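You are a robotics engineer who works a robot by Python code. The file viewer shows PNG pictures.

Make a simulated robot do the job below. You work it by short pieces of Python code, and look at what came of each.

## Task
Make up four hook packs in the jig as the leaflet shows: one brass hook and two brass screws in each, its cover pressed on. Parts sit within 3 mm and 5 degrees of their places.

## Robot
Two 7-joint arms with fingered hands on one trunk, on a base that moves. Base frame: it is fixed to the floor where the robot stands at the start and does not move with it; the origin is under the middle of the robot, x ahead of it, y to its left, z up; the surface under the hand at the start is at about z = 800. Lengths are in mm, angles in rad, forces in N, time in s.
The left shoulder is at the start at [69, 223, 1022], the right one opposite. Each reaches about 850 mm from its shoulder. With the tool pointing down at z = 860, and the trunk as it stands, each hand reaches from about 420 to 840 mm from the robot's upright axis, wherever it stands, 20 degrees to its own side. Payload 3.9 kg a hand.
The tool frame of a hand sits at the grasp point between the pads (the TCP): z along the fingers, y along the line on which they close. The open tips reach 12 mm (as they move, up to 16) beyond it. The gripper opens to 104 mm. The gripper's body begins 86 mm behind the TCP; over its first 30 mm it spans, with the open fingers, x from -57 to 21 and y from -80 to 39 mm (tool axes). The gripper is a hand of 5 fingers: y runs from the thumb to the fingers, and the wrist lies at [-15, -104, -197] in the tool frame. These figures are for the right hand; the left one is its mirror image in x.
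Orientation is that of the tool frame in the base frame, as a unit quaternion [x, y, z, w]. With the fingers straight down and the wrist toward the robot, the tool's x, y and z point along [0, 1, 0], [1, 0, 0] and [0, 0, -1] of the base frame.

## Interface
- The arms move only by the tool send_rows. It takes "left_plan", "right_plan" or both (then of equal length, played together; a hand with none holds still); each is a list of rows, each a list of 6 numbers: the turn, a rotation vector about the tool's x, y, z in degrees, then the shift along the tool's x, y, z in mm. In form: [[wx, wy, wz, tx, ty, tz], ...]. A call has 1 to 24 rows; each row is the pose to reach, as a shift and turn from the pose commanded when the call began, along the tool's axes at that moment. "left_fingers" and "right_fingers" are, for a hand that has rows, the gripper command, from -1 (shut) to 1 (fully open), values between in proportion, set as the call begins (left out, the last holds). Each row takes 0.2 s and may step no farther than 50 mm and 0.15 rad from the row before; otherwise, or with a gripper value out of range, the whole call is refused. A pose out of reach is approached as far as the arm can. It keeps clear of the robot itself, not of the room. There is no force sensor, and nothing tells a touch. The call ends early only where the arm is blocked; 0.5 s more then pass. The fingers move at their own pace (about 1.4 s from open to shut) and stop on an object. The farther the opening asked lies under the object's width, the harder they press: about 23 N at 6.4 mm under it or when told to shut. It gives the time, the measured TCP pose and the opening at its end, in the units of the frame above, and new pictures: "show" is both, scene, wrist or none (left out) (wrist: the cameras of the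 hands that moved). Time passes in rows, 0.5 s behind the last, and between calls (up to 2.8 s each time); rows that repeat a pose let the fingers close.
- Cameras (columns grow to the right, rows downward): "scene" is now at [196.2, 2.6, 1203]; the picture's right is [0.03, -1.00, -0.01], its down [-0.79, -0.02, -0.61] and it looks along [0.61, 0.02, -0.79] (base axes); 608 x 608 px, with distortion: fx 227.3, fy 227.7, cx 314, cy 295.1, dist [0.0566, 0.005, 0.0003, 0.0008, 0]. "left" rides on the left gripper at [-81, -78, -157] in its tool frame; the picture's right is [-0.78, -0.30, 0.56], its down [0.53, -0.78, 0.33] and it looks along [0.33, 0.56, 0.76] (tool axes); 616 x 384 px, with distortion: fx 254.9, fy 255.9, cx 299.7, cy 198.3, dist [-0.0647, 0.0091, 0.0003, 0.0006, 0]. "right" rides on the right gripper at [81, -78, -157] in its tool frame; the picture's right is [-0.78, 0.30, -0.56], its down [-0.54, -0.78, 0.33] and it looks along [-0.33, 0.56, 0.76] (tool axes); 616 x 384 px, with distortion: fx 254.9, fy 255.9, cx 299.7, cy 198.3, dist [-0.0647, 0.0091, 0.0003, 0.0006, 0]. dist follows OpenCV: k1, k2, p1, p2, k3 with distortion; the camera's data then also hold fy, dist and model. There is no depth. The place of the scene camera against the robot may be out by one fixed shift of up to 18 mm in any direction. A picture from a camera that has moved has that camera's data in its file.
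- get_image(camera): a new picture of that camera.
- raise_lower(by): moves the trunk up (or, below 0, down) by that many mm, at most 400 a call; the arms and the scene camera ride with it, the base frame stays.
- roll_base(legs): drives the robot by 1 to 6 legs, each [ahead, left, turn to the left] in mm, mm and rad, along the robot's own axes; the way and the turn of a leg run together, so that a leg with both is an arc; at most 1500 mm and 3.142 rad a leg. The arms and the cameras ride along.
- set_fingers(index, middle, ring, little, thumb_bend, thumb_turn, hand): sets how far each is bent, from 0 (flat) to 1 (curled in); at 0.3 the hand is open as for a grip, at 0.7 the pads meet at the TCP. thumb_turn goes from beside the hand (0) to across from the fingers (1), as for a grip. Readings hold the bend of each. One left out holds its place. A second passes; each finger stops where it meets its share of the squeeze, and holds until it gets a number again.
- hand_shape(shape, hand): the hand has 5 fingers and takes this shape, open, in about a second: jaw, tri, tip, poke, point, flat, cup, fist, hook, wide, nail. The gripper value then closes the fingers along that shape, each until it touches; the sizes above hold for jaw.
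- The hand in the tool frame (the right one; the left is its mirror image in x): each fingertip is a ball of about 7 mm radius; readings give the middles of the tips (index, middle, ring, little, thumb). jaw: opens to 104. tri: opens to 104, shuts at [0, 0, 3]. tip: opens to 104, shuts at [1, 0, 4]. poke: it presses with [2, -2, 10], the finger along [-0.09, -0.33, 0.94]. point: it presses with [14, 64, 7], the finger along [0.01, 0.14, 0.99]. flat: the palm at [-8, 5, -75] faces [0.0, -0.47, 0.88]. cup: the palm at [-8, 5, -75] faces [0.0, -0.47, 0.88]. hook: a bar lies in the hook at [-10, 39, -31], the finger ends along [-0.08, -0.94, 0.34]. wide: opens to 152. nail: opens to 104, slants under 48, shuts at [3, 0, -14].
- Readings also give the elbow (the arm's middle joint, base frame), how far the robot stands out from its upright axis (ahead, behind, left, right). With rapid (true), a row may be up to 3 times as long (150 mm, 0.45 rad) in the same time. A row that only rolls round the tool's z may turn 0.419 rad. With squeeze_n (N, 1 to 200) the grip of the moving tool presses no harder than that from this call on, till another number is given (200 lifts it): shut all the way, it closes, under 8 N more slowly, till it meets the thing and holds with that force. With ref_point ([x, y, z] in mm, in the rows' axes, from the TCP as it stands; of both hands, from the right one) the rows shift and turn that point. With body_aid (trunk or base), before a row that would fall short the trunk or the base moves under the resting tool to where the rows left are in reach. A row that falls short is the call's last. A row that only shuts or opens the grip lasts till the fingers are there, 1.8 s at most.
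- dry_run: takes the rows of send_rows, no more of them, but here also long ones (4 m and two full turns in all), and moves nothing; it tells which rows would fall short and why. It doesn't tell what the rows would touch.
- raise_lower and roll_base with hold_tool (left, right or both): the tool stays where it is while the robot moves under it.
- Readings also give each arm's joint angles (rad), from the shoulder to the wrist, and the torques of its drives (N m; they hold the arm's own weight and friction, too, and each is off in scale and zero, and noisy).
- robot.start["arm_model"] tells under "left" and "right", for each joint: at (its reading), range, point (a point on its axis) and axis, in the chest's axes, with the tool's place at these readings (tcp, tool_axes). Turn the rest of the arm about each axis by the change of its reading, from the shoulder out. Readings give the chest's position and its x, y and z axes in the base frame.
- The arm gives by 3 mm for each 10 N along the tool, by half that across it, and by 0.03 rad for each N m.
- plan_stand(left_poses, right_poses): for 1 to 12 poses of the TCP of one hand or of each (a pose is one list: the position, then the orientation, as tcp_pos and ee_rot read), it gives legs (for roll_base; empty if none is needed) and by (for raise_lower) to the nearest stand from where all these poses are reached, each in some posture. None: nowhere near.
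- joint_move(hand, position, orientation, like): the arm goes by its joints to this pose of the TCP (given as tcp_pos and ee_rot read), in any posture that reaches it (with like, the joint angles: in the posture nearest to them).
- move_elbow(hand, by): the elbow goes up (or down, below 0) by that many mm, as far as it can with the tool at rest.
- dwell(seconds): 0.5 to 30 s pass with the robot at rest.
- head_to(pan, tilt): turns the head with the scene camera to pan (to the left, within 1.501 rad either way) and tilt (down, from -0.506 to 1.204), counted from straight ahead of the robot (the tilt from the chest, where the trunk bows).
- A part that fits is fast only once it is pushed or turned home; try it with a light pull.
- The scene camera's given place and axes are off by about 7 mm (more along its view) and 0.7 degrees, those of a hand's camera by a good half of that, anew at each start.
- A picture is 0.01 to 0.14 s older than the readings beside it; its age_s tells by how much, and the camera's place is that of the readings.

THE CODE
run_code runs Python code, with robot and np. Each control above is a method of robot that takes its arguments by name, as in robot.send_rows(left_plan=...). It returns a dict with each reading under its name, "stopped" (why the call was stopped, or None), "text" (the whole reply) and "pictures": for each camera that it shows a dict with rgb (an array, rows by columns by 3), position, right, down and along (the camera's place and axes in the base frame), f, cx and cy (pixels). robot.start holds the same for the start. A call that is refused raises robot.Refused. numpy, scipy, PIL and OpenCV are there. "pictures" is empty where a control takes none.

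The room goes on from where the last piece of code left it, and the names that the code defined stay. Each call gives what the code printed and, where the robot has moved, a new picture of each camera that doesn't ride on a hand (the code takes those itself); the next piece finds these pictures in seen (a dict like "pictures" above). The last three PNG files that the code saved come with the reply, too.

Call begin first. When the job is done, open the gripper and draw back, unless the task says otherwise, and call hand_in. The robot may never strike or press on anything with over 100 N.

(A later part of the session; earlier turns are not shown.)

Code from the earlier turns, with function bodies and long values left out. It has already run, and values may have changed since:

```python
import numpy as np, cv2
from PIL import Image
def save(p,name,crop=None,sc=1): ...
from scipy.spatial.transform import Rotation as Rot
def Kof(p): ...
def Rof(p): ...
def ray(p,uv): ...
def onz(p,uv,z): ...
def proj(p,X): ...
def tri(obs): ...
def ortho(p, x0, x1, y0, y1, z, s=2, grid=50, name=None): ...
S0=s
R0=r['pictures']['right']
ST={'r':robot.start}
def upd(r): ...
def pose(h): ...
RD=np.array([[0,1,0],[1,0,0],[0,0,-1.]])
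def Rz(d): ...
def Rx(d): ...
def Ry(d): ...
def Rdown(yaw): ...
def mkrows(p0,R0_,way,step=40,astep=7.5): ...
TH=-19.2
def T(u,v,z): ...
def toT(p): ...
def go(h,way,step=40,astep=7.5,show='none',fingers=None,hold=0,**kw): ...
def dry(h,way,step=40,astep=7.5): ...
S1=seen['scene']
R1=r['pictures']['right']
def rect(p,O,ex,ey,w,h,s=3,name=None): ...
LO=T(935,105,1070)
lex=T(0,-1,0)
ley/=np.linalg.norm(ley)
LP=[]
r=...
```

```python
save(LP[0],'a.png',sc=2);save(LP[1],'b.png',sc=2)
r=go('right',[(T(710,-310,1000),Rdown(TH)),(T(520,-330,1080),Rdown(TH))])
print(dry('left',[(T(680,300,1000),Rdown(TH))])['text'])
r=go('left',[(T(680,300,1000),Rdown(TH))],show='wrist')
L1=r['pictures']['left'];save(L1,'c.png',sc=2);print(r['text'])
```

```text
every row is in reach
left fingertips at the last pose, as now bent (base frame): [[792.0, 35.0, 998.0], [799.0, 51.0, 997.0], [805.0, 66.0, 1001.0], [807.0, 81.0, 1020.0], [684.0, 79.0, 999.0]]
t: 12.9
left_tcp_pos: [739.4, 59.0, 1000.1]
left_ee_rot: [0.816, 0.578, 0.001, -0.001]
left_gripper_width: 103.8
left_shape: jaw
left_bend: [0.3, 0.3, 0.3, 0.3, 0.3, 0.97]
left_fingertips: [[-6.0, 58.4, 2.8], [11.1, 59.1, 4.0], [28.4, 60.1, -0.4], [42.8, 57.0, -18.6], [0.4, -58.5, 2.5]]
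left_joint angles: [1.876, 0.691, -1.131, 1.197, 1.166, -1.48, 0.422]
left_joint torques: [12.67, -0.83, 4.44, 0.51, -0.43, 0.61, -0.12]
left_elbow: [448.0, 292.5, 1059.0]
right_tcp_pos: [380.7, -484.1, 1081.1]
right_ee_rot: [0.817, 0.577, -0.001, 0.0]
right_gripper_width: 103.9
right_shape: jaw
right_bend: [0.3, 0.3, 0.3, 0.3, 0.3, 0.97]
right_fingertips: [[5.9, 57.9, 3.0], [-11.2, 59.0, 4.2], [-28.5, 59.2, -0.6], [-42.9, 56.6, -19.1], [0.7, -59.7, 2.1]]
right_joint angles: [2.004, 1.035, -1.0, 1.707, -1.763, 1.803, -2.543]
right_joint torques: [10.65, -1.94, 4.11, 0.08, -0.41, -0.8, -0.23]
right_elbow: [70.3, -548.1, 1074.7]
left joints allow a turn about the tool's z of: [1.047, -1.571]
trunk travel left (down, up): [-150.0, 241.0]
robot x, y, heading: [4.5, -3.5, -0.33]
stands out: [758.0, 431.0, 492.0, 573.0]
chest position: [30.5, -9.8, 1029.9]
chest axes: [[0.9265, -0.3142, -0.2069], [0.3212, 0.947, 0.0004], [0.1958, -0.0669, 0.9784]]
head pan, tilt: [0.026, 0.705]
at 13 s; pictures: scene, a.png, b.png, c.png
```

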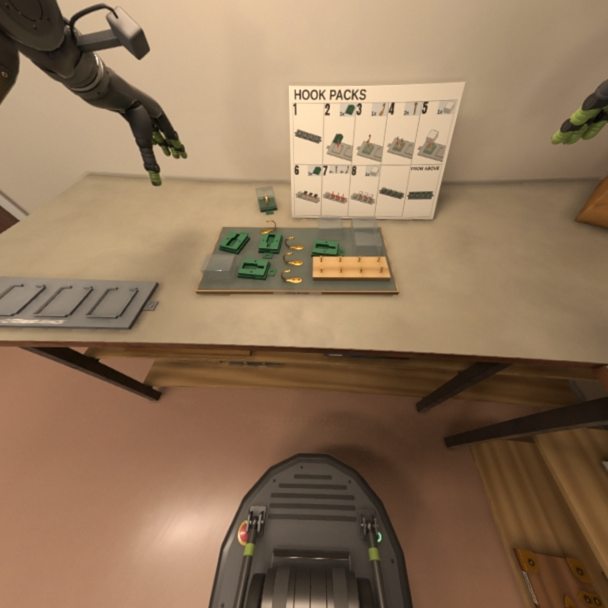

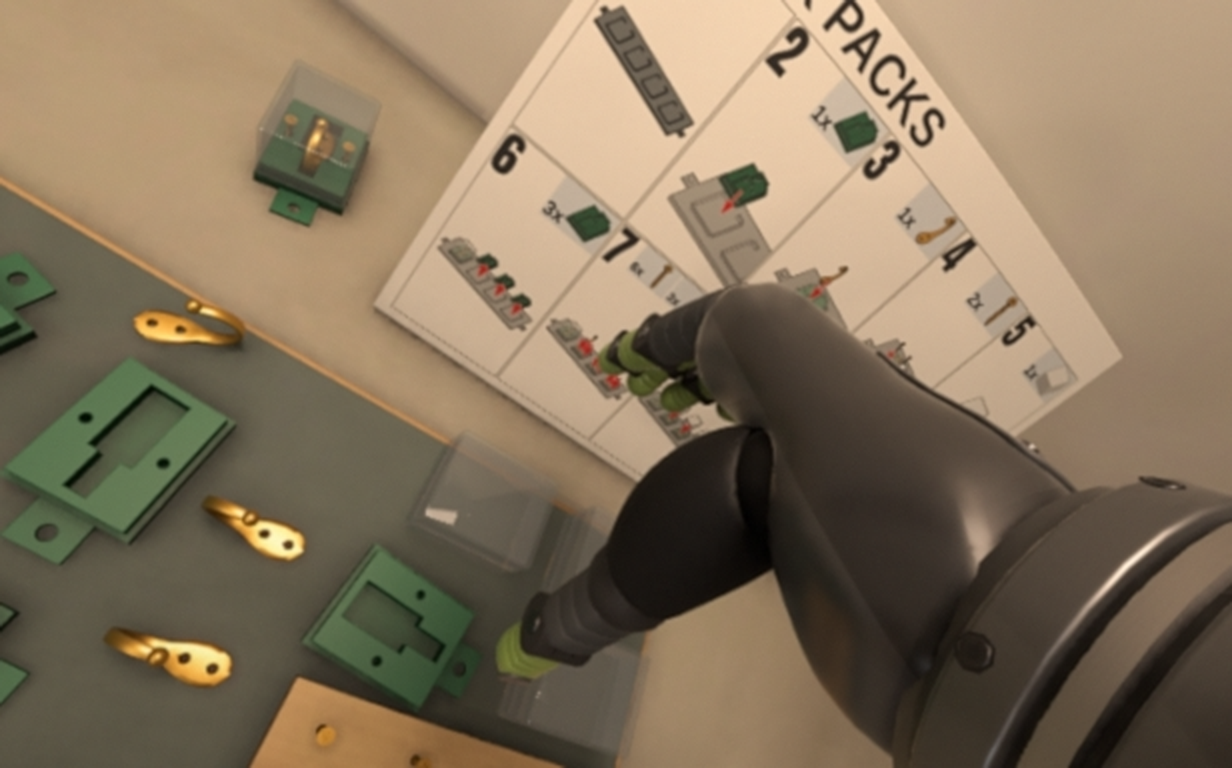

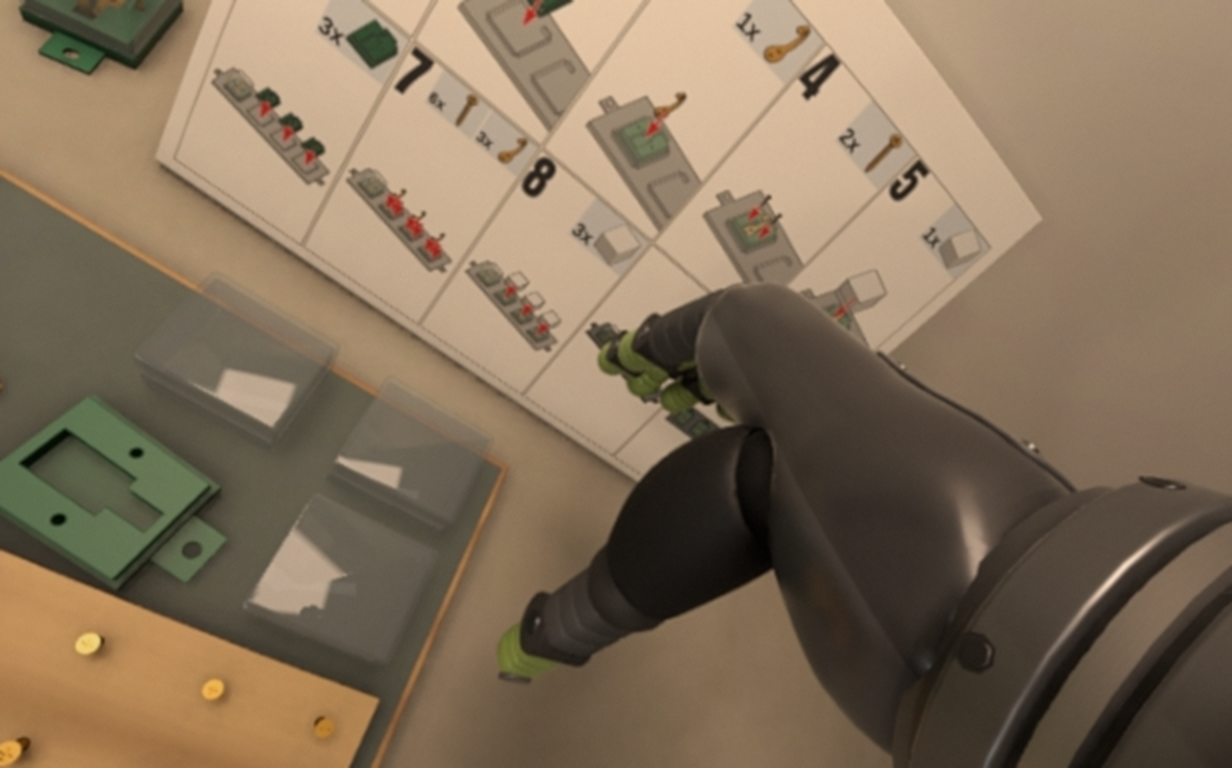

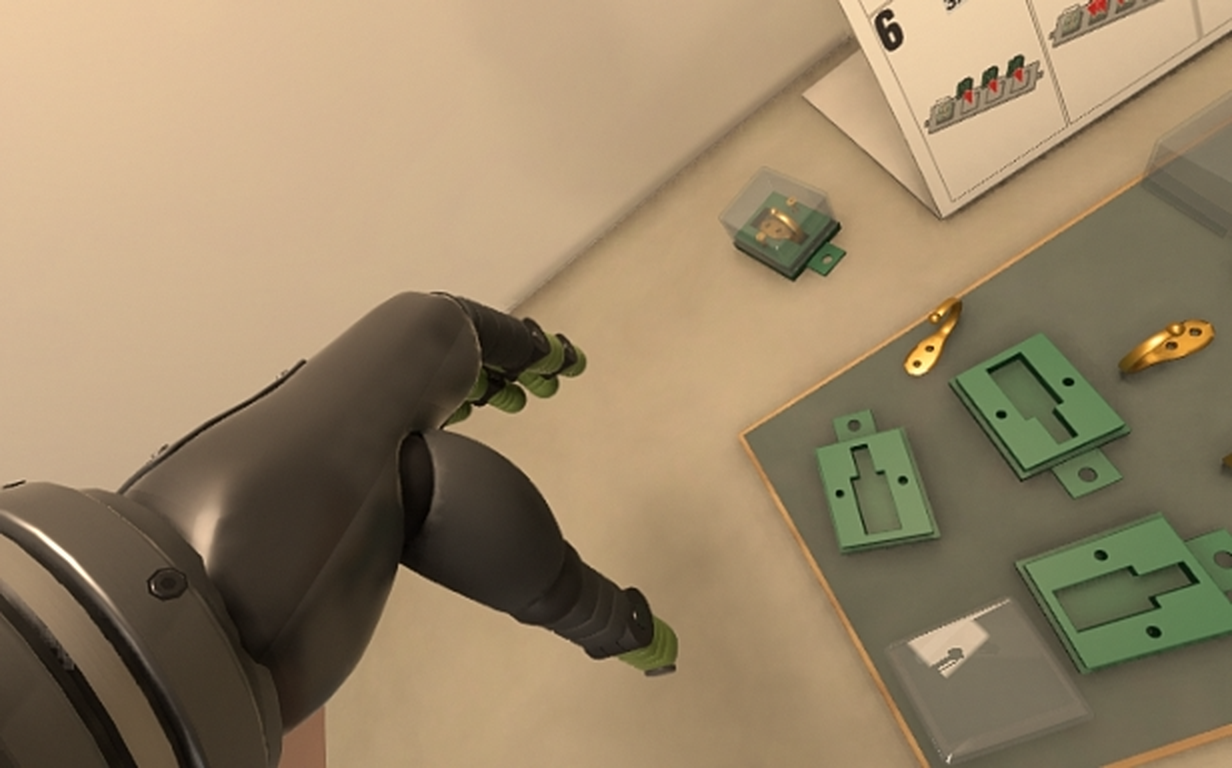

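```python
def snap(h,r=None):
    if r is None or h not in r.get('pictures',{}):
        r=robot.get_image(camera=h)
    p=dict(r['pictures'][h])
    if h!='scene':
        p['tcp'],p['Rt']=pose(h)
    p['h']=h
    return p
def Rd(yaw,pitch=0,roll=0): return Rz(TH+yaw)@Ry(pitch)@Rx(roll)@RD
views=[((640,270,940),(0,0,0)),((600,170,930),(0,0,0)),((540,230,940),(0,0,0)),((580,260,930),(20,0,0)),((620,300,960),(-30,0,0)),((660,230,930),(-45,0,0)),((680,200,930),(-75,0,0)),((640,120,940),(-60,0,0)),((640,200,940),(-20,-20,0)),((640,250,940),(-20,10,15)),((620,120,940),(-20,10,-15))]
for p,a in views:
    print(p,a,dry('left',[(T(*p),Rd(*a))])['text'].split('\n')[0])
```

```text
(640, 270, 940) (0, 0, 0) every row is in reach
(600, 170, 930) (0, 0, 0) every row is in reach
(540, 230, 940) (0, 0, 0) every row is in reach
(580, 260, 930) (20, 0, 0) every row is in reach
(620, 300, 960) (-30, 0, 0) every row is in reach
(660, 230, 930) (-45, 0, 0) every row is in reach
(680, 200, 930) (-75, 0, 0) every row is in reach
(640, 120, 940) (-60, 0, 0) every row is in reach
(640, 200, 940) (-20, -20, 0) every row is in reach
(640, 250, 940) (-20, 10, 15) every row is in reach
(620, 120, 940) (-20, 10, -15) every row is in reach
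at 13 s; pictures: scene
```

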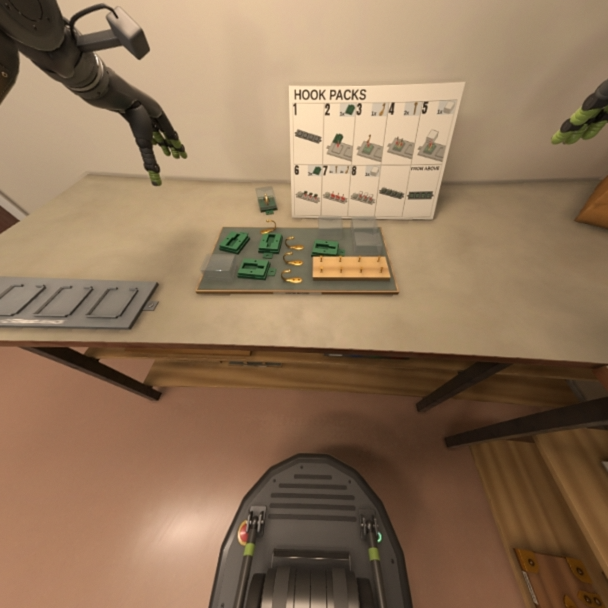

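```python
CV=[]
for p,a in views:
    r=go('left',[(T(*p),Rd(*a))],hold=2)
    q=snap('left');CV.append(q)
    print(p,toT(q['tcp']),np.degrees(Rot.from_matrix(Rd(*a).T@q['Rt']).as_rotvec()),np.array(r['left_joint angles']))
    if r['stopped']:break
def sheet(ps,name,cols=2,sc=1):
    ims=[p['rgb'] if isinstance(p,dict) else p for p in ps]
    while len(ims)%cols: ims.append(np.zeros_like(ims[0]))
    im=np.vstack([np.hstack(ims[i:i+cols]) for i in range(0,len(ims),cols)])
    save(im,name,sc=sc)
sheet(CV[:6],'a.png');sheet(CV[6:],'b.png')
```

```text
(640, 270, 940) [641.23 270.42 941.3 ] [0.03 0.16 0.18] [ 1.74  0.8  -1.13  1.51  1.12 -1.46  0.63]
(600, 170, 930) [599.79 169.58 930.3 ] [-0.08 -0.48 -0.56] [ 1.74  0.68 -1.18  1.73  1.05 -1.57  0.94]
(540, 230, 940) [540.92 230.09 939.3 ] [0.19 0.13 0.02] [ 1.71  0.92 -1.1   1.96  1.15 -1.61  0.92]
(580, 260, 930) [580.74 260.79 932.3 ] [ 0.   -0.16 -0.09] [ 1.73  0.85 -1.16  1.81  1.   -1.71  1.15]
(620, 300, 960) [617.57 299.14 958.2 ] [0.06 0.51 0.45] [ 1.74  0.9  -1.04  1.42  1.49 -1.4  -0.05]
(660, 230, 930) [659.83 230.1  931.9 ] [-0.03 -0.36 -0.33] [ 1.71  0.67 -1.04  1.18  1.53 -1.38 -0.32]
(680, 200, 930) [680.29 199.31 929.7 ] [-0.22  0.24  0.39] [ 1.8   0.38 -1.    0.62  1.68 -1.6  -1.05]
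(640, 120, 940) [639.5  118.19 942.3 ] [ 0.03 -0.34 -0.22] [ 1.74  0.49 -1.07  1.19  1.59 -1.4  -0.38]
(640, 200, 940) [641.51 202.43 937.5 ] [0.23 0.3  0.01] [ 1.56  0.88 -1.05  1.77  1.03 -1.05  0.52]
(640, 250, 940) [639.84 249.18 937.8 ] [-0.05 -0.17  0.2 ] [ 1.81  0.66 -1.2   1.4   1.16 -1.57  0.19]
(620, 120, 940) [621.39 120.35 940.  ] [-0.33  0.03 -0.09] [ 1.71  0.52 -1.04  1.33  1.39 -1.5   0.5 ]
at 31 s; pictures: scene, a.png, b.png
```

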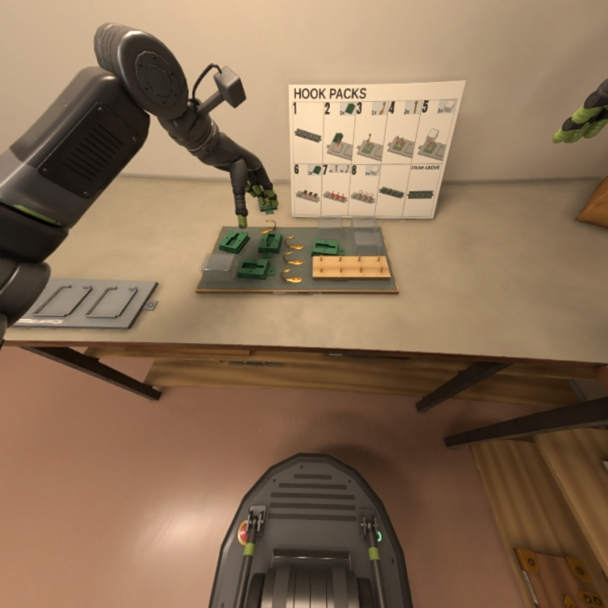

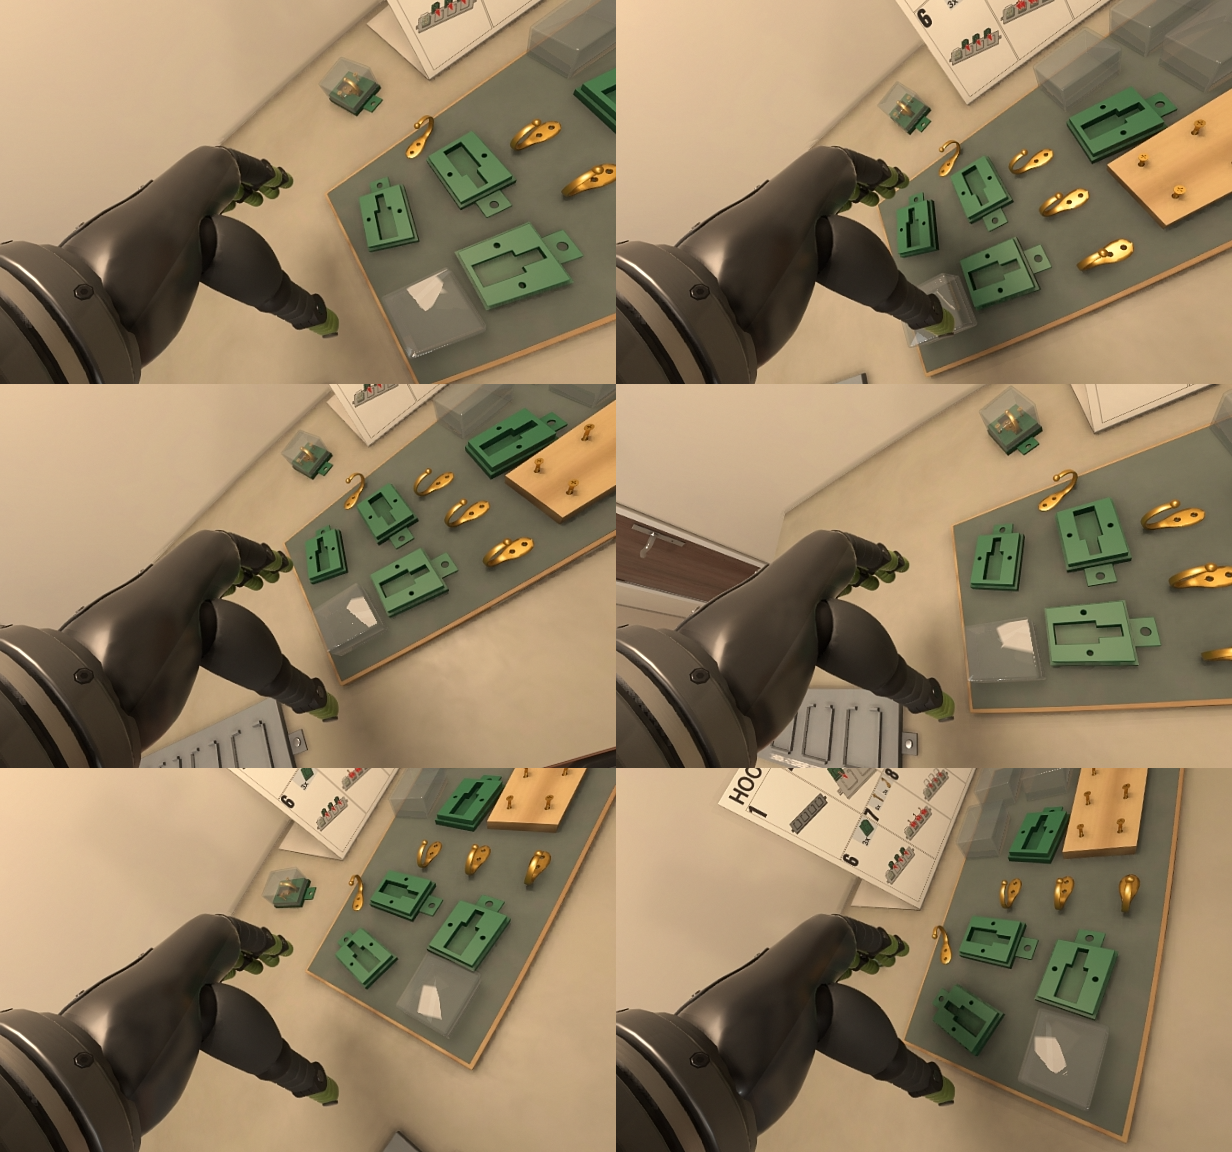

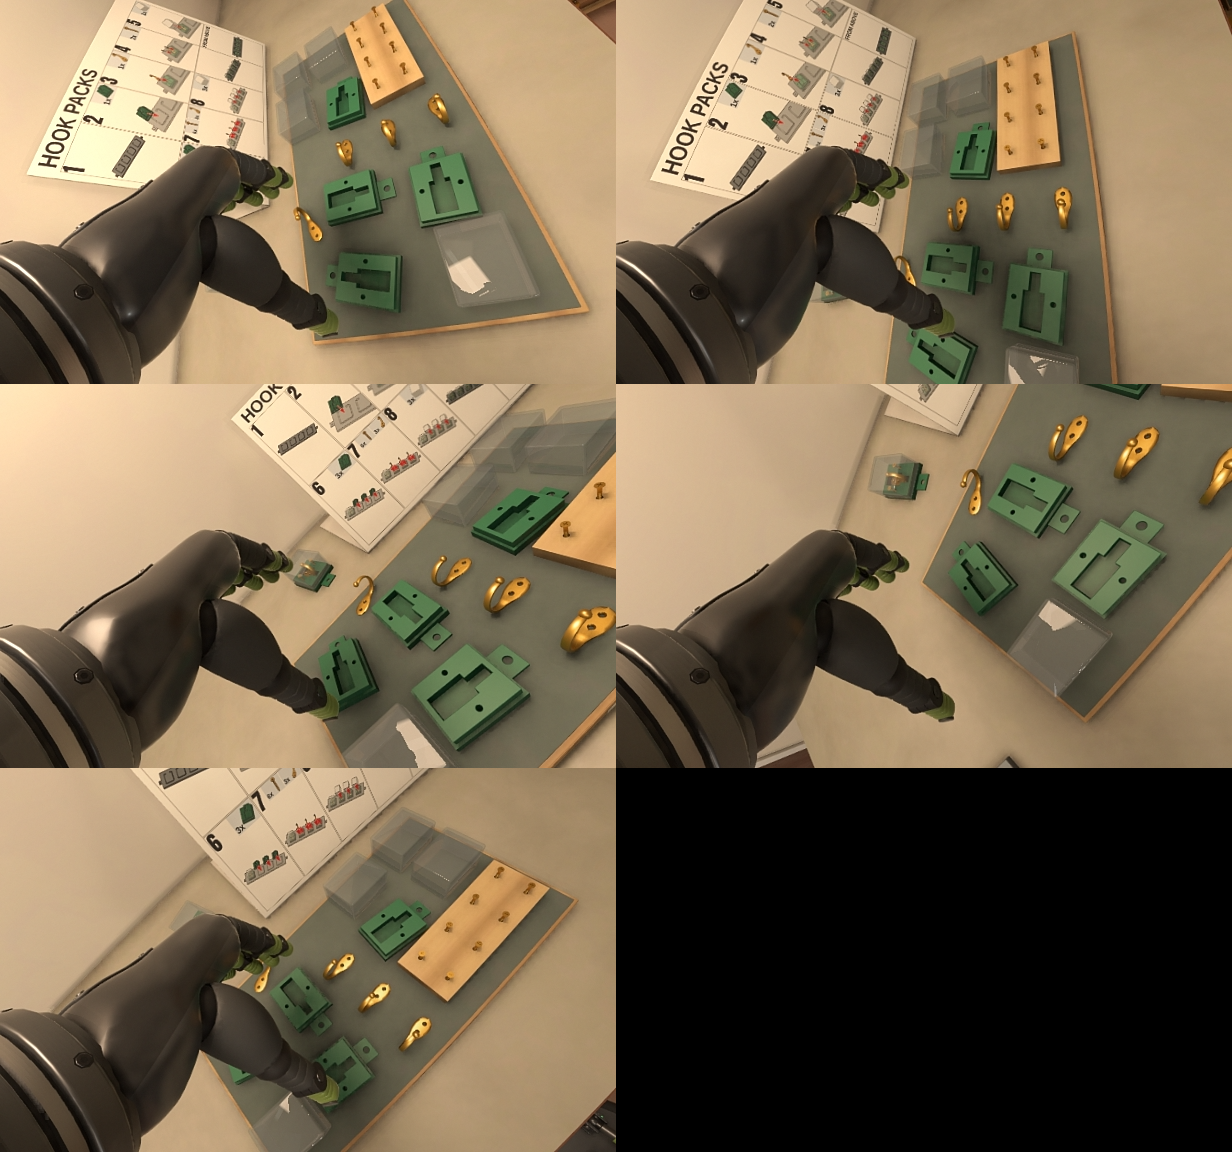

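```python
from scipy.optimize import least_squares
from scipy import ndimage as ndi
def darkblob(p,uv,rad=7,ch=1):
    im=p['rgb'][...,ch].astype(float)
    u,v=int(round(uv[0])),int(round(uv[1]))
    R=rad+6
    if u<R or v<R or u>=im.shape[1]-R or v>=im.shape[0]-R: return None
    w=im[v-R:v+R+1,u-R:u+R+1]
    # green check
    c=p['rgb'][v-R:v+R+1,u-R:u+R+1].astype(float)
    g=(c[...,1]>c[...,0]*1.12)
    if g.mean()<.4: return None
    bg=np.percentile(w[g],60)
    lab,n=ndi.label(w<bg*.6)
    best=None
    for i in range(1,n+1):
        m=lab==i
        if m.sum()<3 or m.sum()>90: continue
        if m[0].any() or m[-1].any() or m[:,0].any() or m[:,-1].any(): continue
        md=ndi.binary_dilation(m)
        lo=np.percentile(w[m],20)
        wt=np.clip((bg-w)/(bg-lo),0,1)*md
        cy,cx=ndi.center_of_mass(wt)
        d=np.hypot(cx+u-R-uv[0],cy+v-R-uv[1])
        if d<rad and (best is None or d<best[0]): best=(d,np.array([cx+u-R,cy+v-R]),wt.sum())
    return best
init=[(0,(375.5,219.5)),(0,(400,210.5)),(0,(458.5,177)),(0,(485,160.5)),(0,(506,251)),(0,(522.5,282)),(1,(503,105)),(1,(516,127))]
P0=[]
for i,uv in init:
    b=darkblob(CV[i],uv); print(b)
    P0.append(onz(CV[i],b[1] if b else uv,820)[0])
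P0=np.array(P0);print(toT(P0))
def corr(p,x):
    q=dict(p);R=Rof(p);u_,s_,vt=np.linalg.svd(R);R=u_@vt
    Rn=R@Rot.from_rotvec(x[:3]).as_matrix()
    q['position']=np.array(p['position'])+R@x[3:6]
    q['right'],q['down'],q['along']=Rn.T
    return q
def collect(P,x,rad):
    O=[]
    for i,p in enumerate(CV):
        q=corr(p,x)
        for j,X in enumerate(P):
            b=darkblob(p,proj(q,X)[0],rad)
            if b: O.append((i,j,b[1]))
    return O
x=np.zeros(6);P=P0.copy()
for rad in (7,5,3):
    O=collect(P,x,rad)
    def res(z):
        qs=[corr(p,z[:6]) for p in CV];PP=z[6:].reshape(-1,3)
        return np.concatenate([proj(qs[i],PP[j])[0]-uv for i,j,uv in O])
    sol=least_squares(res,np.r_[x,P.ravel()],loss='soft_l1',f_scale=.7)
    x=sol.x[:6];P=sol.x[6:].reshape(-1,3)
    print(len(O),np.degrees(x[:3]),x[3:],np.sqrt(np.mean(sol.fun**2)))
print(toT(P))
e=sol.fun.reshape(-1,2)
for i in range(len(CV)):
    m=[k for k,o in enumerate(O) if o[0]==i]
    print(i,len(m),e[m].mean(0),e[m].std(0))
```

```text
None
(np.float64(0.8658416782649805), array([399.14, 210.43]), np.float64(14.658333333333335))
None
(np.float64(5.5692225260669135), array([483.8 , 155.06]), np.float64(18.58260869565217))
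None
(np.float64(2.7297668034836198), array([521.92, 284.67]), np.float64(35.13358070500927))
None
None
[[679.71 231.67 820.  ]
 [674.75 204.07 820.  ]
 [673.19 135.97 820.  ]
 [679.42 104.45 820.  ]
 [592.   144.8  820.  ]
 [563.74 151.08 820.  ]
 [671.2  -37.53 820.  ]
 [643.66 -29.94 820.  ]]
49 [-0.02 -0.52  0.12] [ 5.8   2.97 -2.07] 1.1818277707546225
70 [ 0.01 -0.18  0.1 ] [ 3.96  3.15 -1.96] 0.45776412839489466
70 [ 0.01 -0.18  0.1 ] [ 3.97  3.15 -1.96] 0.45760686856001315
[[ 676.77  235.84  828.09]
 [ 666.82  202.35  828.38]
 [ 672.82  141.34  828.74]
 [ 670.79  106.62  829.16]
 [ 690.7  -539.09 -770.44]
 [ 559.94  151.47  828.42]
 [ 668.63  -22.31  830.1 ]
 [ 634.27  -17.35  829.94]]
0 5 [-0.31 -0.41] [0.2  0.14]
1 7 [-0.46  0.11] [0.11 0.11]
2 7 [ 0.62 -0.71] [0.17 0.14]
3 5 [ 0.01 -0.03] [0.18 0.08]
4 7 [0.14 0.13] [0.02 0.09]
5 7 [-0.41  1.06] [0.11 0.13]
6 8 [-0.42 -0.42] [0.29 0.3 ]
7 7 [ 0.41 -0.11] [0.25 0.19]
8 7 [ 0.25 -0.01] [0.21 0.11]
9 5 [0.41 0.44] [0.18 0.08]
10 5 [-0.11  0.27] [0.17 0.12]
at 31 s; pictures: none, as the robot has not moved
```

```python
P[4]=onz(corr(CV[0],x),(505,246),828.6)[0]
def BA(O,x,P,sr=.0015,st=.3,pics=None):
    pics=pics or CV
    n=len(pics)
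    def unpack(z): return z[:6],z[6:6+6*n].reshape(n,6),z[6+6*n:].reshape(-1,3)
    def res(z):
        x,d,PP=unpack(z)
        qs=[corr(p,x+d[i]) for i,p in enumerate(pics)]
        return np.r_[np.concatenate([proj(qs[i],PP[j])[0]-uv for i,j,uv in O])/.15,(d[:,:3]/sr).ravel(),(d[:,3:]/st).ravel(),x[:3]/.007,x[3:]/4]
    sol=least_squares(res,np.r_[x,np.zeros(6*n),P.ravel()],loss='soft_l1',f_scale=2,x_scale='jac')
    cov=np.linalg.pinv(sol.jac.T@sol.jac)
    return (*unpack(sol.x),sol,np.sqrt(np.diag(cov)))
O=collect(P,x,4)
x,d,P,sol,sd=BA(O,x,P)
print(len(O),np.degrees(x[:3]),x[3:],np.degrees(sd[:3]),sd[3:6],np.sqrt(np.mean(sol.fun[:2*len(O)]**2))*.15)
print(np.c_[np.degrees(d[:,:3]),d[:,3:]])
print(toT(P),sd[-3:]);print([np.linalg.norm(P[i]-P[i+1]) for i in (0,2,4,6)])
for p in CV[:4]: print((np.array(p['position'])-p['tcp'])@p['Rt'], (Rof(p).T@p['Rt']).round(4).tolist())
XC={'left':x.copy(),'right':np.zeros(6)}
def orthoT(p,u0,u1,v0,v1,z,s=6,grid=10,name=None):
    q=dict(p);q['position']=toT(p['position']);q['right'],q['down'],q['along']=toT(p['right']),toT(p['down']),toT(p['along'])
    return ortho(q,u0,u1,v0,v1,z,s,grid,name)
orthoT(corr(CV[0],x+d[0]),530,630,90,200,828.6,10,10,'a.png');
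orthoT(corr(CV[3],x+d[3]),530,630,90,200,828.6,10,10,'b.png');
```

```text
code12:13: RuntimeWarning: invalid value encountered in sqrt
  return (*unpack(sol.x),sol,np.sqrt(np.diag(cov)))
69 [-0.32 -0.21  0.25] [ 4.42  1.59 -1.09] [0.11 0.1  0.12] [0.61 0.58 0.76] 0.06020929535321772
[[ 0.08 -0.03  0.03  0.01 -0.09  0.33]
 [ 0.01 -0.05  0.04 -0.45  0.08 -0.45]
 [ 0.09  0.06 -0.05  0.42 -0.51  0.17]
 [ 0.04  0.01  0.04  0.02 -0.05  0.24]
 [ 0.02  0.04 -0.05 -0.11  0.11 -0.24]
 [-0.13 -0.05  0.02 -0.15  0.52  0.09]
 [ 0.01 -0.04 -0.   -0.04 -0.22  0.67]
 [-0.03  0.06 -0.04  0.16 -0.13 -0.22]
 [-0.07  0.03  0.01  0.27  0.06  0.06]
 [-0.03  0.04  0.05  0.02  0.19 -0.47]
 [-0.03 -0.07 -0.02 -0.11  0.05 -0.12]]
[[676.72 236.01 827.67]
 [666.89 202.56 827.75]
 [672.98 141.63 827.82]
 [671.05 106.92 828.  ]
 [791.24  57.63 791.93]
 [560.14 151.62 827.93]
 [669.33 -22.37 828.  ]
 [634.93 -17.48 827.92]] [0.54 0.72 1.29]
[np.float64(34.86905189346491), np.float64(34.766245531898306), np.float64(252.06473590027264), np.float64(34.74581053182083)]
[ -81.26  -78.94 -157.19] [[-0.7786, -0.293, 0.5551], [0.5316, -0.7778, 0.3352], [0.3336, 0.5559, 0.7614]]
[ -80.51  -77.23 -154.94] [[-0.7759, -0.2974, 0.5562], [0.5353, -0.7769, 0.3314], [0.3336, 0.5549, 0.7621]]
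[ -79.55  -79.08 -156.73] [[-0.7767, -0.2967, 0.5557], [0.5352, -0.7759, 0.3337], [0.3322, 0.5566, 0.7615]]
[ -81.72  -78.98 -155.87] [[-0.7758, -0.2957, 0.5574], [0.5343, -0.7778, 0.3309], [0.3357, 0.5546, 0.7614]]
at 31 s; pictures: a.png, b.png
```

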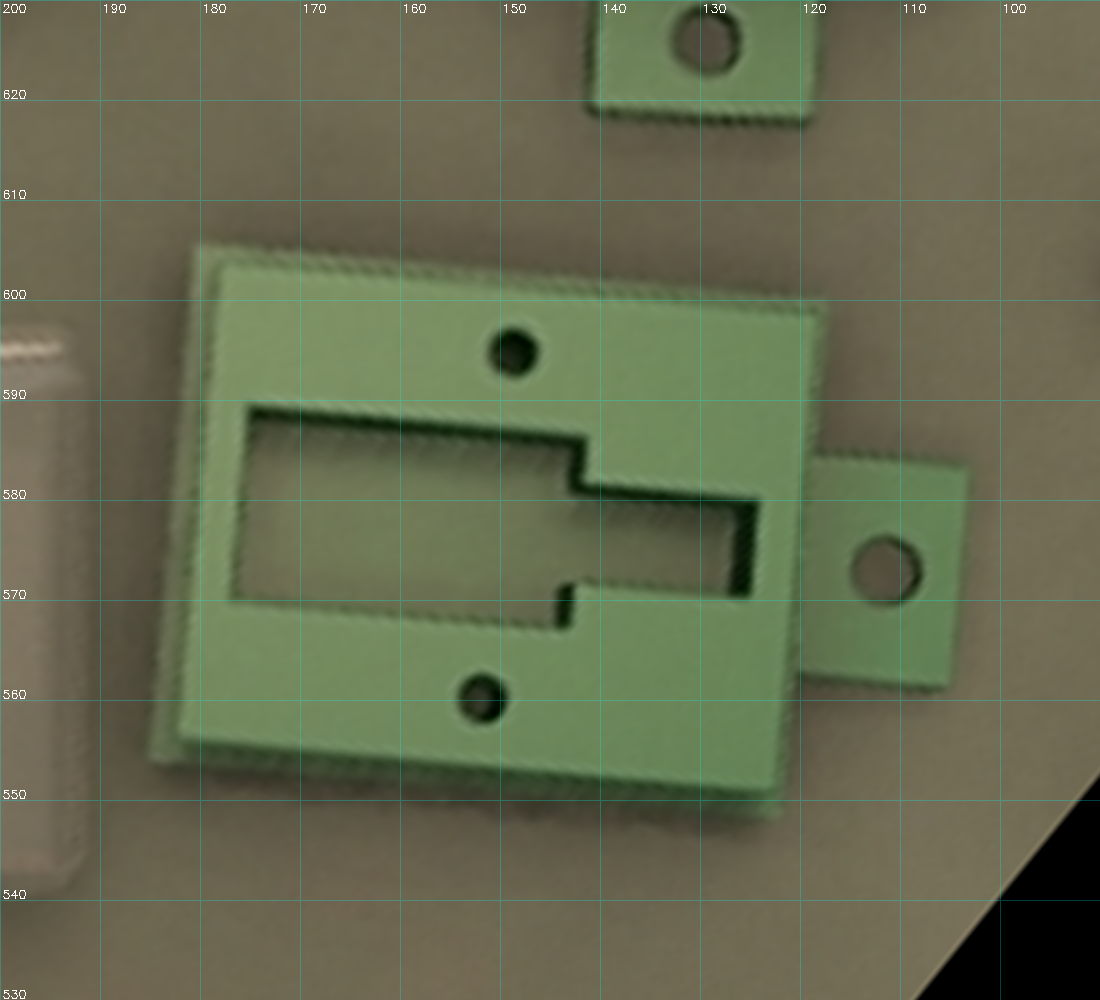

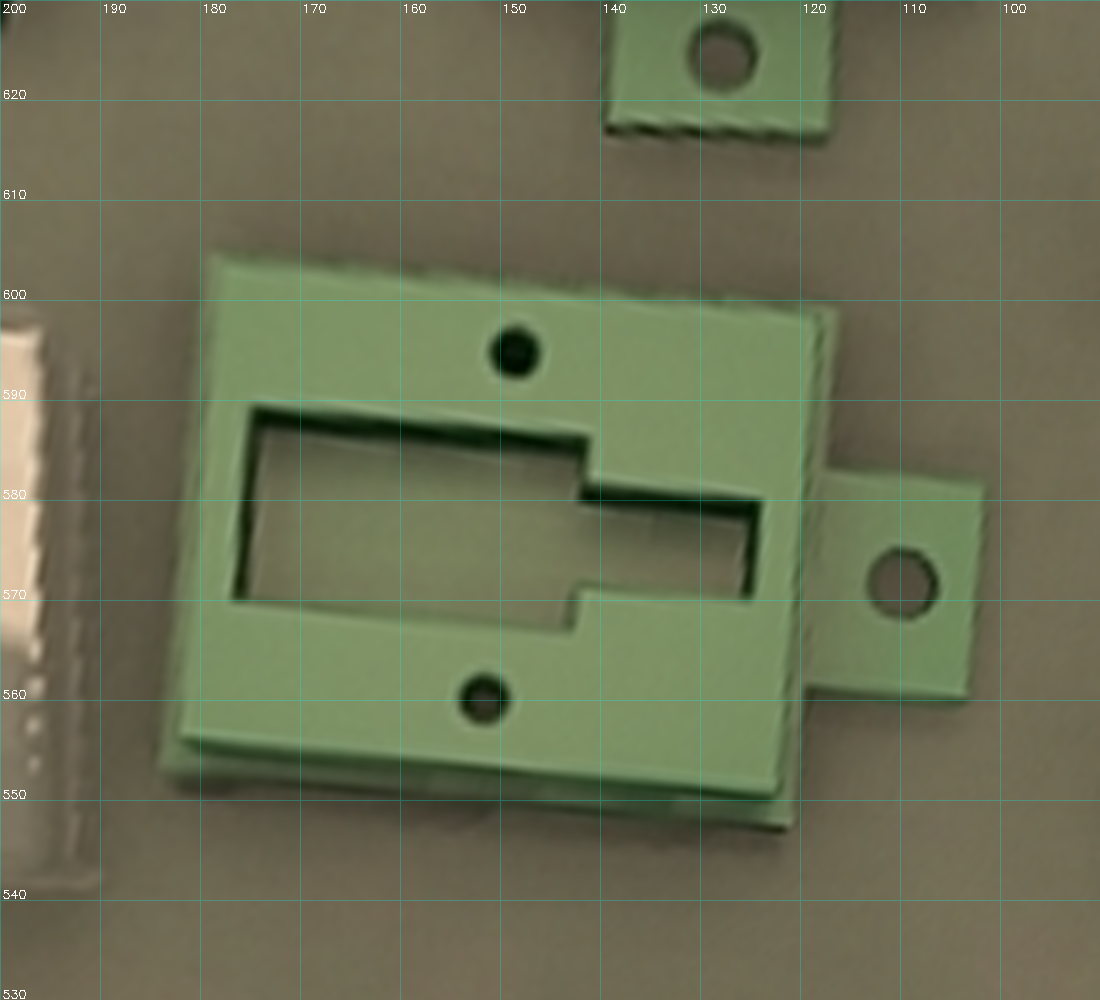

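```python
def rel(p): return (np.array(p['position'])-p['tcp'])@p['Rt']
for k in range(2):
    r=upd(robot.dwell(seconds=1));q=snap('left');print(q['tcp'],q['position'],rel(q))
r=go('left',[(T(600,330,960),Rd(0))],show='wrist');q=snap('left',r);print(q['tcp'],q['position'],rel(q),toT(q['tcp']))
for k in range(2):
    r=upd(robot.dwell(seconds=1));q=snap('left');print(q['tcp'],q['position'],rel(q))
ims=[]
for sh in ('tip','nail','tri'):
    r=upd(robot.hand_shape(shape=sh,hand='left'))
    for f in (-.6,-1):
        r=upd(robot.send_rows(left_plan=[[0]*6],left_fingers=f,show='wrist'))
        q=snap('left',r);ims.append(q)
        print(sh,f,r['left_gripper_width'],r['left_fingertips'],r['left_bend'],q['tcp'],rel(q))
sheet(ims,'a.png')
```

```text
[626.4 -91.  939.9] [ 565.7  -90.7 1122.8] [ -81.12  -77.51 -156.68]
[626.4 -91.  939.9] [ 565.7  -90.6 1122.8] [ -81.04  -77.57 -156.69]
[675.3 115.7 960.5] [ 575.1   64.4 1117.6] [ -81.02  -77.83 -157.26] [599.69 331.35 960.5 ]
[674.9 115.2 960.3] [ 574.7   64.1 1117.6] [ -81.27  -77.83 -157.27]
[673.4 115.  960. ] [ 574.7   63.9 1117.6] [ -80.77  -76.41 -157.57]
tip -0.6 18.8 [[1.3, 16.3, 4.1], [8.6, -4.3, -47.1], [25.8, -7.2, -55.0], [35.8, -8.2, -62.0], [-0.1, -19.1, 2.6]] [0.62, 0.93, 0.95, 0.96, 0.62, 1.0] [673.4 115.  960. ] [ -80.68  -76.44 -157.57]
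tip -1 0.0 [[-1.1, 5.1, 4.4], [8.1, -3.2, -49.4], [25.3, -6.5, -59.7], [35.6, -7.3, -65.4], [1.9, -2.9, 1.7]] [0.7, 0.95, 0.97, 0.98, 0.7, 1.0] [673.4 115.1 960. ] [ -80.77  -76.41 -157.57]
nail -0.6 20.8 [[-2.6, 16.2, -15.1], [9.1, -4.3, -47.6], [24.7, -6.9, -55.2], [36.0, -8.5, -62.3], [-2.2, -18.6, -16.3]] [0.73, 0.93, 0.95, 0.96, 0.5, 1.0] [673.4 115.1 960. ] [ -80.77  -76.41 -157.57]
nail -1 0.0 [[-3.8, 4.1, -13.3], [9.1, -4.3, -47.6], [24.7, -6.9, -55.2], [36.0, -8.5, -62.3], [-2.8, -8.2, -14.5]] [0.76, 0.93, 0.95, 0.96, 0.5, 1.0] [673.4 115.1 960. ] [ -80.77  -76.41 -157.57]
tri -0.6 19.8 [[-8.3, 16.9, 4.2], [8.5, 16.7, 4.0], [25.3, -7.4, -54.9], [36.0, -8.5, -62.3], [0.7, -17.7, 3.4]] [0.62, 0.62, 0.95, 0.96, 0.62, 1.0] [673.4 115.1 960. ] [ -80.77  -76.41 -157.57]
tri -1 0.1 [[-8.2, 2.7, 3.6], [7.9, 2.2, 3.0], [25.0, -6.8, -56.7], [36.9, -8.4, -63.6], [0.3, -4.3, 1.8]] [0.71, 0.71, 0.96, 0.97, 0.7, 1.0] [673.4 115.1 960. ] [ -80.77  -76.41 -157.57]
at 50 s; pictures: scene, a.png
```

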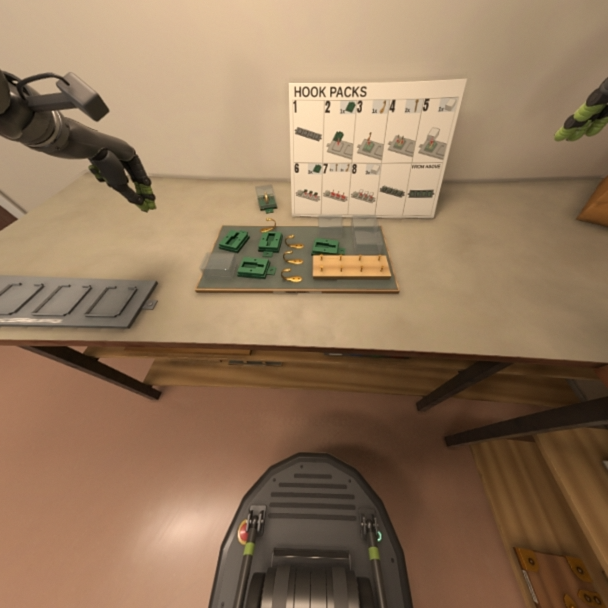

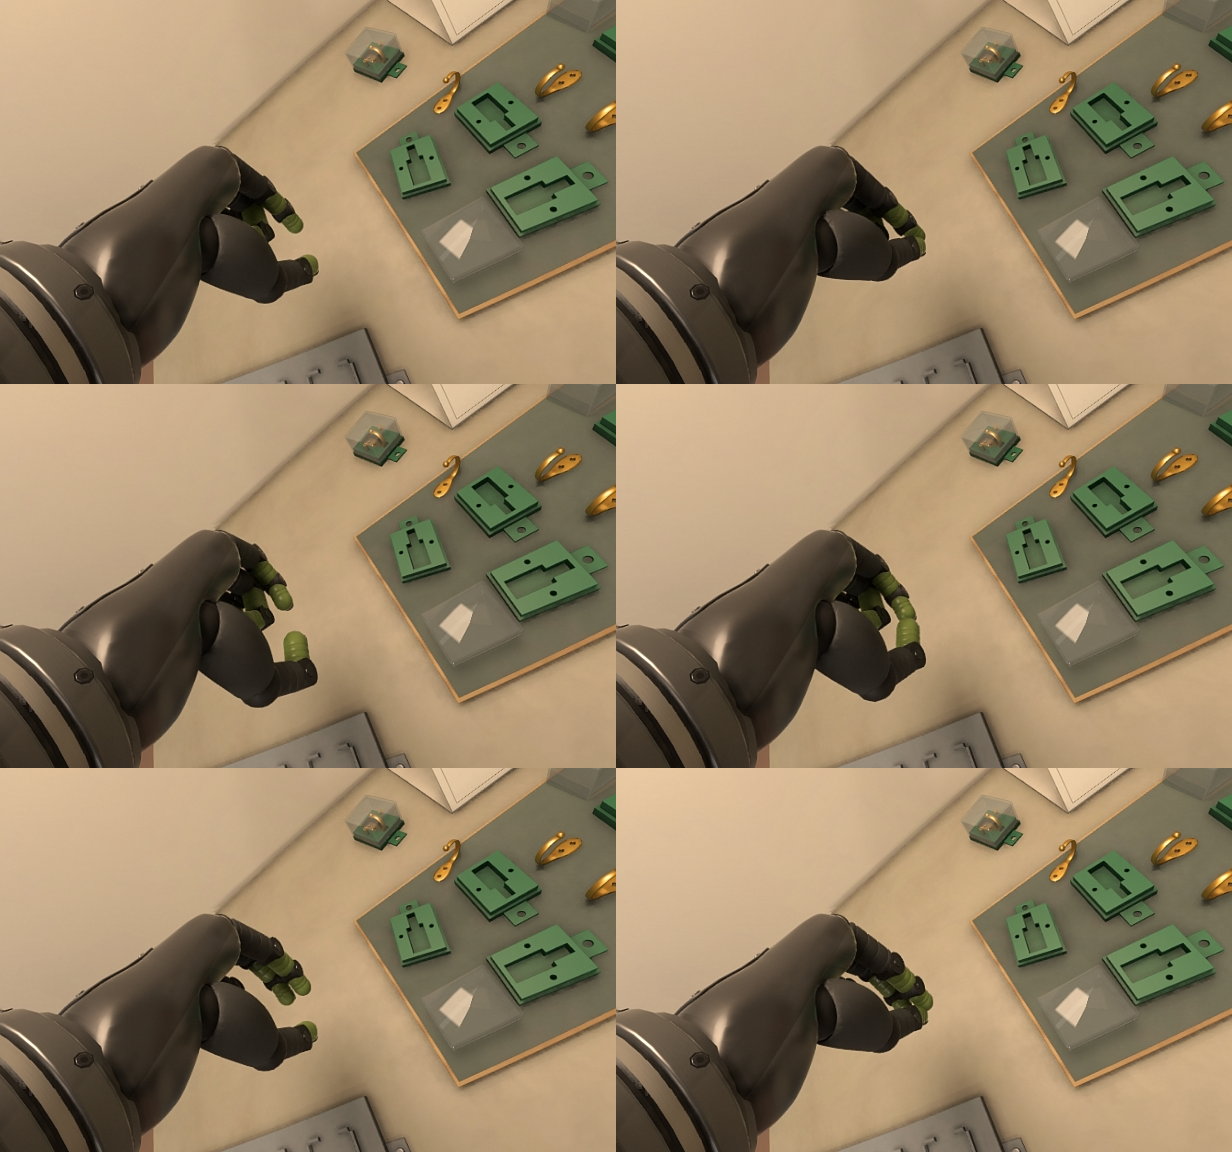

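```python
allp=CV+ims[:1]
Ms=[Rot.from_matrix(p['Rt'].T@Rof(p)) for p in allp]
ML=Rot.concatenate(Ms).mean().as_matrix();print(ML.T.round(4).tolist(),np.mean([rel(p) for p in allp],0))
MNT={'left':(np.array([-81,-78,-157.]),ML)}
Mx=np.diag([-1,1,1.]);MR=Mx@ML@Mx
MNT['right']=(np.array([81,-78,-157.]),MR);print(MR.T)
def orth(R):
    u,s,vt=np.linalg.svd(R);return u@vt
def snap(h,r=None):
    if r is None or h not in r.get('pictures',{}): r=robot.get_image(camera=h)
    p=dict(r['pictures'][h]);p['h']=h
    if h=='scene': return p
    t,M=MNT[h]
    Rt=orth(Rof(p))@M.T;tcp=np.array(p['position'])-Rt@t
    q=corr(p,XC[h]);q['raw']=p;q['tcp']=tcp;q['Rt']=Rt
    return q
r=upd(robot.hand_shape(shape='tri',hand='left'))
r=upd(robot.head_to(pan=1.2,tilt=0.8));save(r['pictures']['scene'],'a.png',sc=1.5)
r=upd(robot.head_to(pan=0.3,tilt=0.8))
def yawrange(h,p,y0=0):
    out=[]
    for sg in (1,-1):
        ys=[y0+sg*k*10 for k in range(0,20)]
        t=dry(h,[(T(*p),Rd(y)) for y in ys])
        out.append(t['text'].split('\n')[0][:200])
    return out
for p in [(480,440,850),(580,150,850),(600,300,850),(700,250,850),(500,100,850),(500,250,850)]:
    print(p,yawrange('left',p))
```

```text
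[[-0.776, -0.2961, 0.5569], [0.535, -0.7766, 0.3327], [0.334, 0.5561, 0.7611]] [ -80.67  -77.81 -156.42]
[[-0.78  0.3  -0.56]
 [-0.54 -0.78  0.33]
 [-0.33  0.56  0.76]]
(480, 440, 850) ['left hand would fall short: row 18 (row 18: joint 3, 7 at its end (1 is at the shoulder); short by 3.0 mm and 0.122 rad; another posture of the arm reaches the last pose; with body_aid the robot looks', 'left hand would fall short: row 20 (row 20: joint 3, 7 at its end (1 is at the shoulder); short by 1.0 mm and 0.14 rad; another posture of the arm reaches the last pose; with body_aid the robot looks ']
(580, 150, 850) ['left hand would fall short: row 17, 18, 19 (row 17: joint 3, 6, 7 at its end (1 is at the shoulder); short by 1.0 mm and 0.157 rad; another posture of the arm reaches the last pose; with body_aid the ', 'left hand would fall short: row 20 (row 20: joint 3, 6, 7 at its end (1 is at the shoulder); short by 2.0 mm and 0.332 rad; no clear posture reaches the last pose from here; it does with the base 100.']
(600, 300, 850) ['left hand would fall short: row 17, 18, 19, 20 (row 17: joint 3, 6 at its end (1 is at the shoulder); short by 2.0 mm and 0.07 rad; no clear posture reaches the last pose from here; it does with the b', 'left hand would fall short: row 15, 16, 17, 18, 19, 20 (row 15: joint 5, 6 at its end (1 is at the shoulder); short by 2.0 mm and 0.087 rad; no clear posture reaches the last pose from here; it does w']
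(700, 250, 850) ['left hand would fall short: row 11, 12, 13, 14, 15, 16, 17, 18, 19, 20 (row 11: joint 4 at its end (1 is at the shoulder); short by 2.0 mm and 0.087 rad; no clear posture reaches the last pose from he', 'left hand would fall short: row 9, 10, 11, 12, 13, 14, 15, 16, 17, 18, 19, 20 (row 9: the arm is stretched; short by 2.0 mm and 0.105 rad; no clear posture reaches the last pose from here; it does wit']
(500, 100, 850) ['left hand would fall short: row 15, 16, 17, 18, 19 (row 15: joint 3, 7 at its end (1 is at the shoulder); short by 2.0 mm and 0.14 rad; another posture of the arm reaches the last pose; with body_aid ', 'left hand would fall short: row 20 (row 20: joint 3, 7 at its end (1 is at the shoulder); short by 2.0 mm and 0.646 rad; another posture of the arm reaches the last pose; with body_aid the robot looks']
(500, 250, 850) ['left hand would fall short: row 16, 17, 18, 19 (row 16: joint 3, 7 at its end (1 is at the shoulder); short by 2.0 mm and 0.192 rad; another posture of the arm reaches the last pose; with body_aid the', 'left hand would fall short: row 20 (row 20: joint 3, 7 at its end (1 is at the shoulder); short by 2.0 mm and 0.559 rad; another posture of the arm reaches the last pose; with body_aid the robot looks']
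at 61 s; pictures: scene, a.png
```

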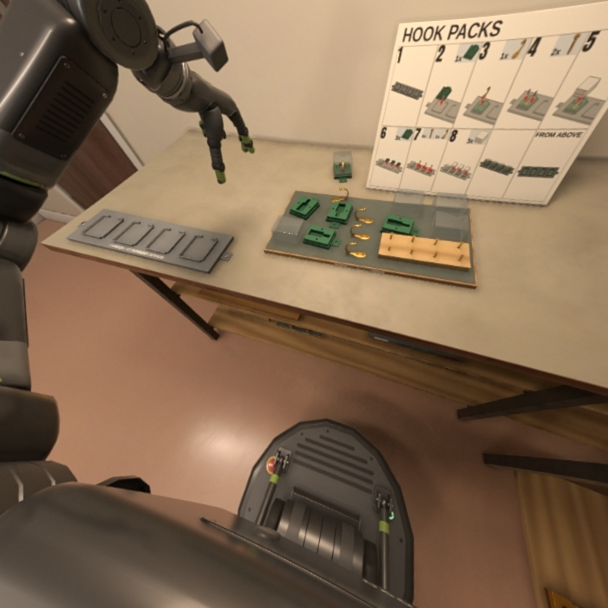

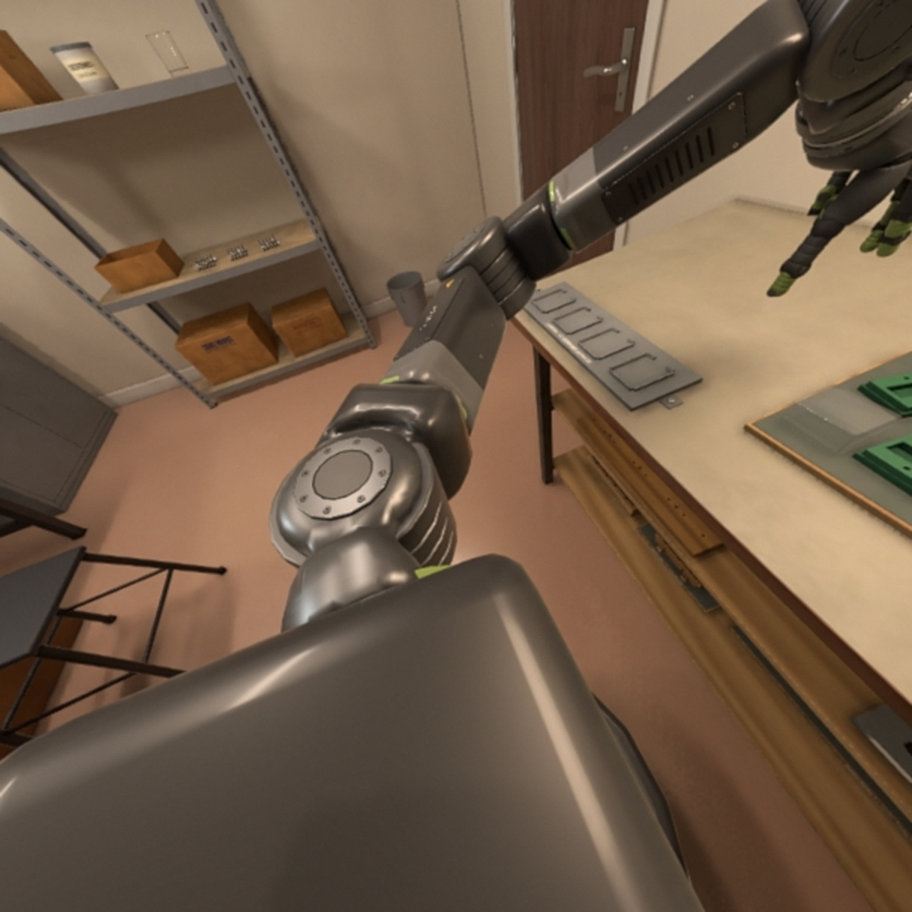

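```python
r=upd(robot.head_to(pan=1.5,tilt=0.9));Sx=r['pictures']['scene'];save(Sx,'c.png',sc=1.5)
r=upd(robot.head_to(pan=1.2,tilt=0.8));Sx=r['pictures']['scene']
print(toT(onz(Sx,[(150,380),(58,356),(250,231),(365,321)],0)),toT(onz(Sx,[(56,365),(27,435)],700)))
r=upd(robot.head_to(pan=0.,tilt=0.85))
def base():
    b=ST['r']['robot x, y, heading'];return np.r_[toT([b[0],b[1],0])[:2],np.degrees(b[2])-TH]
def rollto(u,v,hd=0,**kw):
    b=base();d=Rz(-b[2])@np.array([u-b[0],v-b[1],0])
    r=upd(robot.roll_base(legs=[[float(d[0]),float(d[1]),float(np.radians(hd-b[2]))]],**kw));print('base',base());return r
r=rollto(0,200)
JV=[]
for p,a in [((540,700,920),(0,0,0)),((500,760,900),(-30,0,0)),((500,640,900),(-30,0,0)),((500,520,900),(-30,0,0)),((470,700,880),(-80,0,0)),((470,520,880),(-80,0,0))]:
    r=go('left',[(T(*p),Rd(*a))],hold=2)
    q=snap('left');JV.append(q);print(p,toT(q['tcp']))
    if r['stopped']:break
sheet(JV,'a.png')
```

```text
[[ -859.63  1030.91     0.  ]
 [-1535.97  1557.71     0.  ]
 [   -1.43  2250.48     0.  ]
 [  473.64   781.87     0.  ]] [[-564.07  674.16  700.  ]
 [-551.48  486.09  700.  ]]
base [ -9.43 201.61   0.12]
(540, 700, 920) [541.4  700.09 920.51]
(500, 760, 900) [500.38 759.35 899.23]
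(500, 640, 900) [501.91 637.   899.55]
(500, 520, 900) [501.22 519.63 899.23]
(470, 700, 880) [469.91 700.45 878.81]
(470, 520, 880) [472.78 519.17 880.2 ]
at 89 s; pictures: scene, c.png, a.png
```

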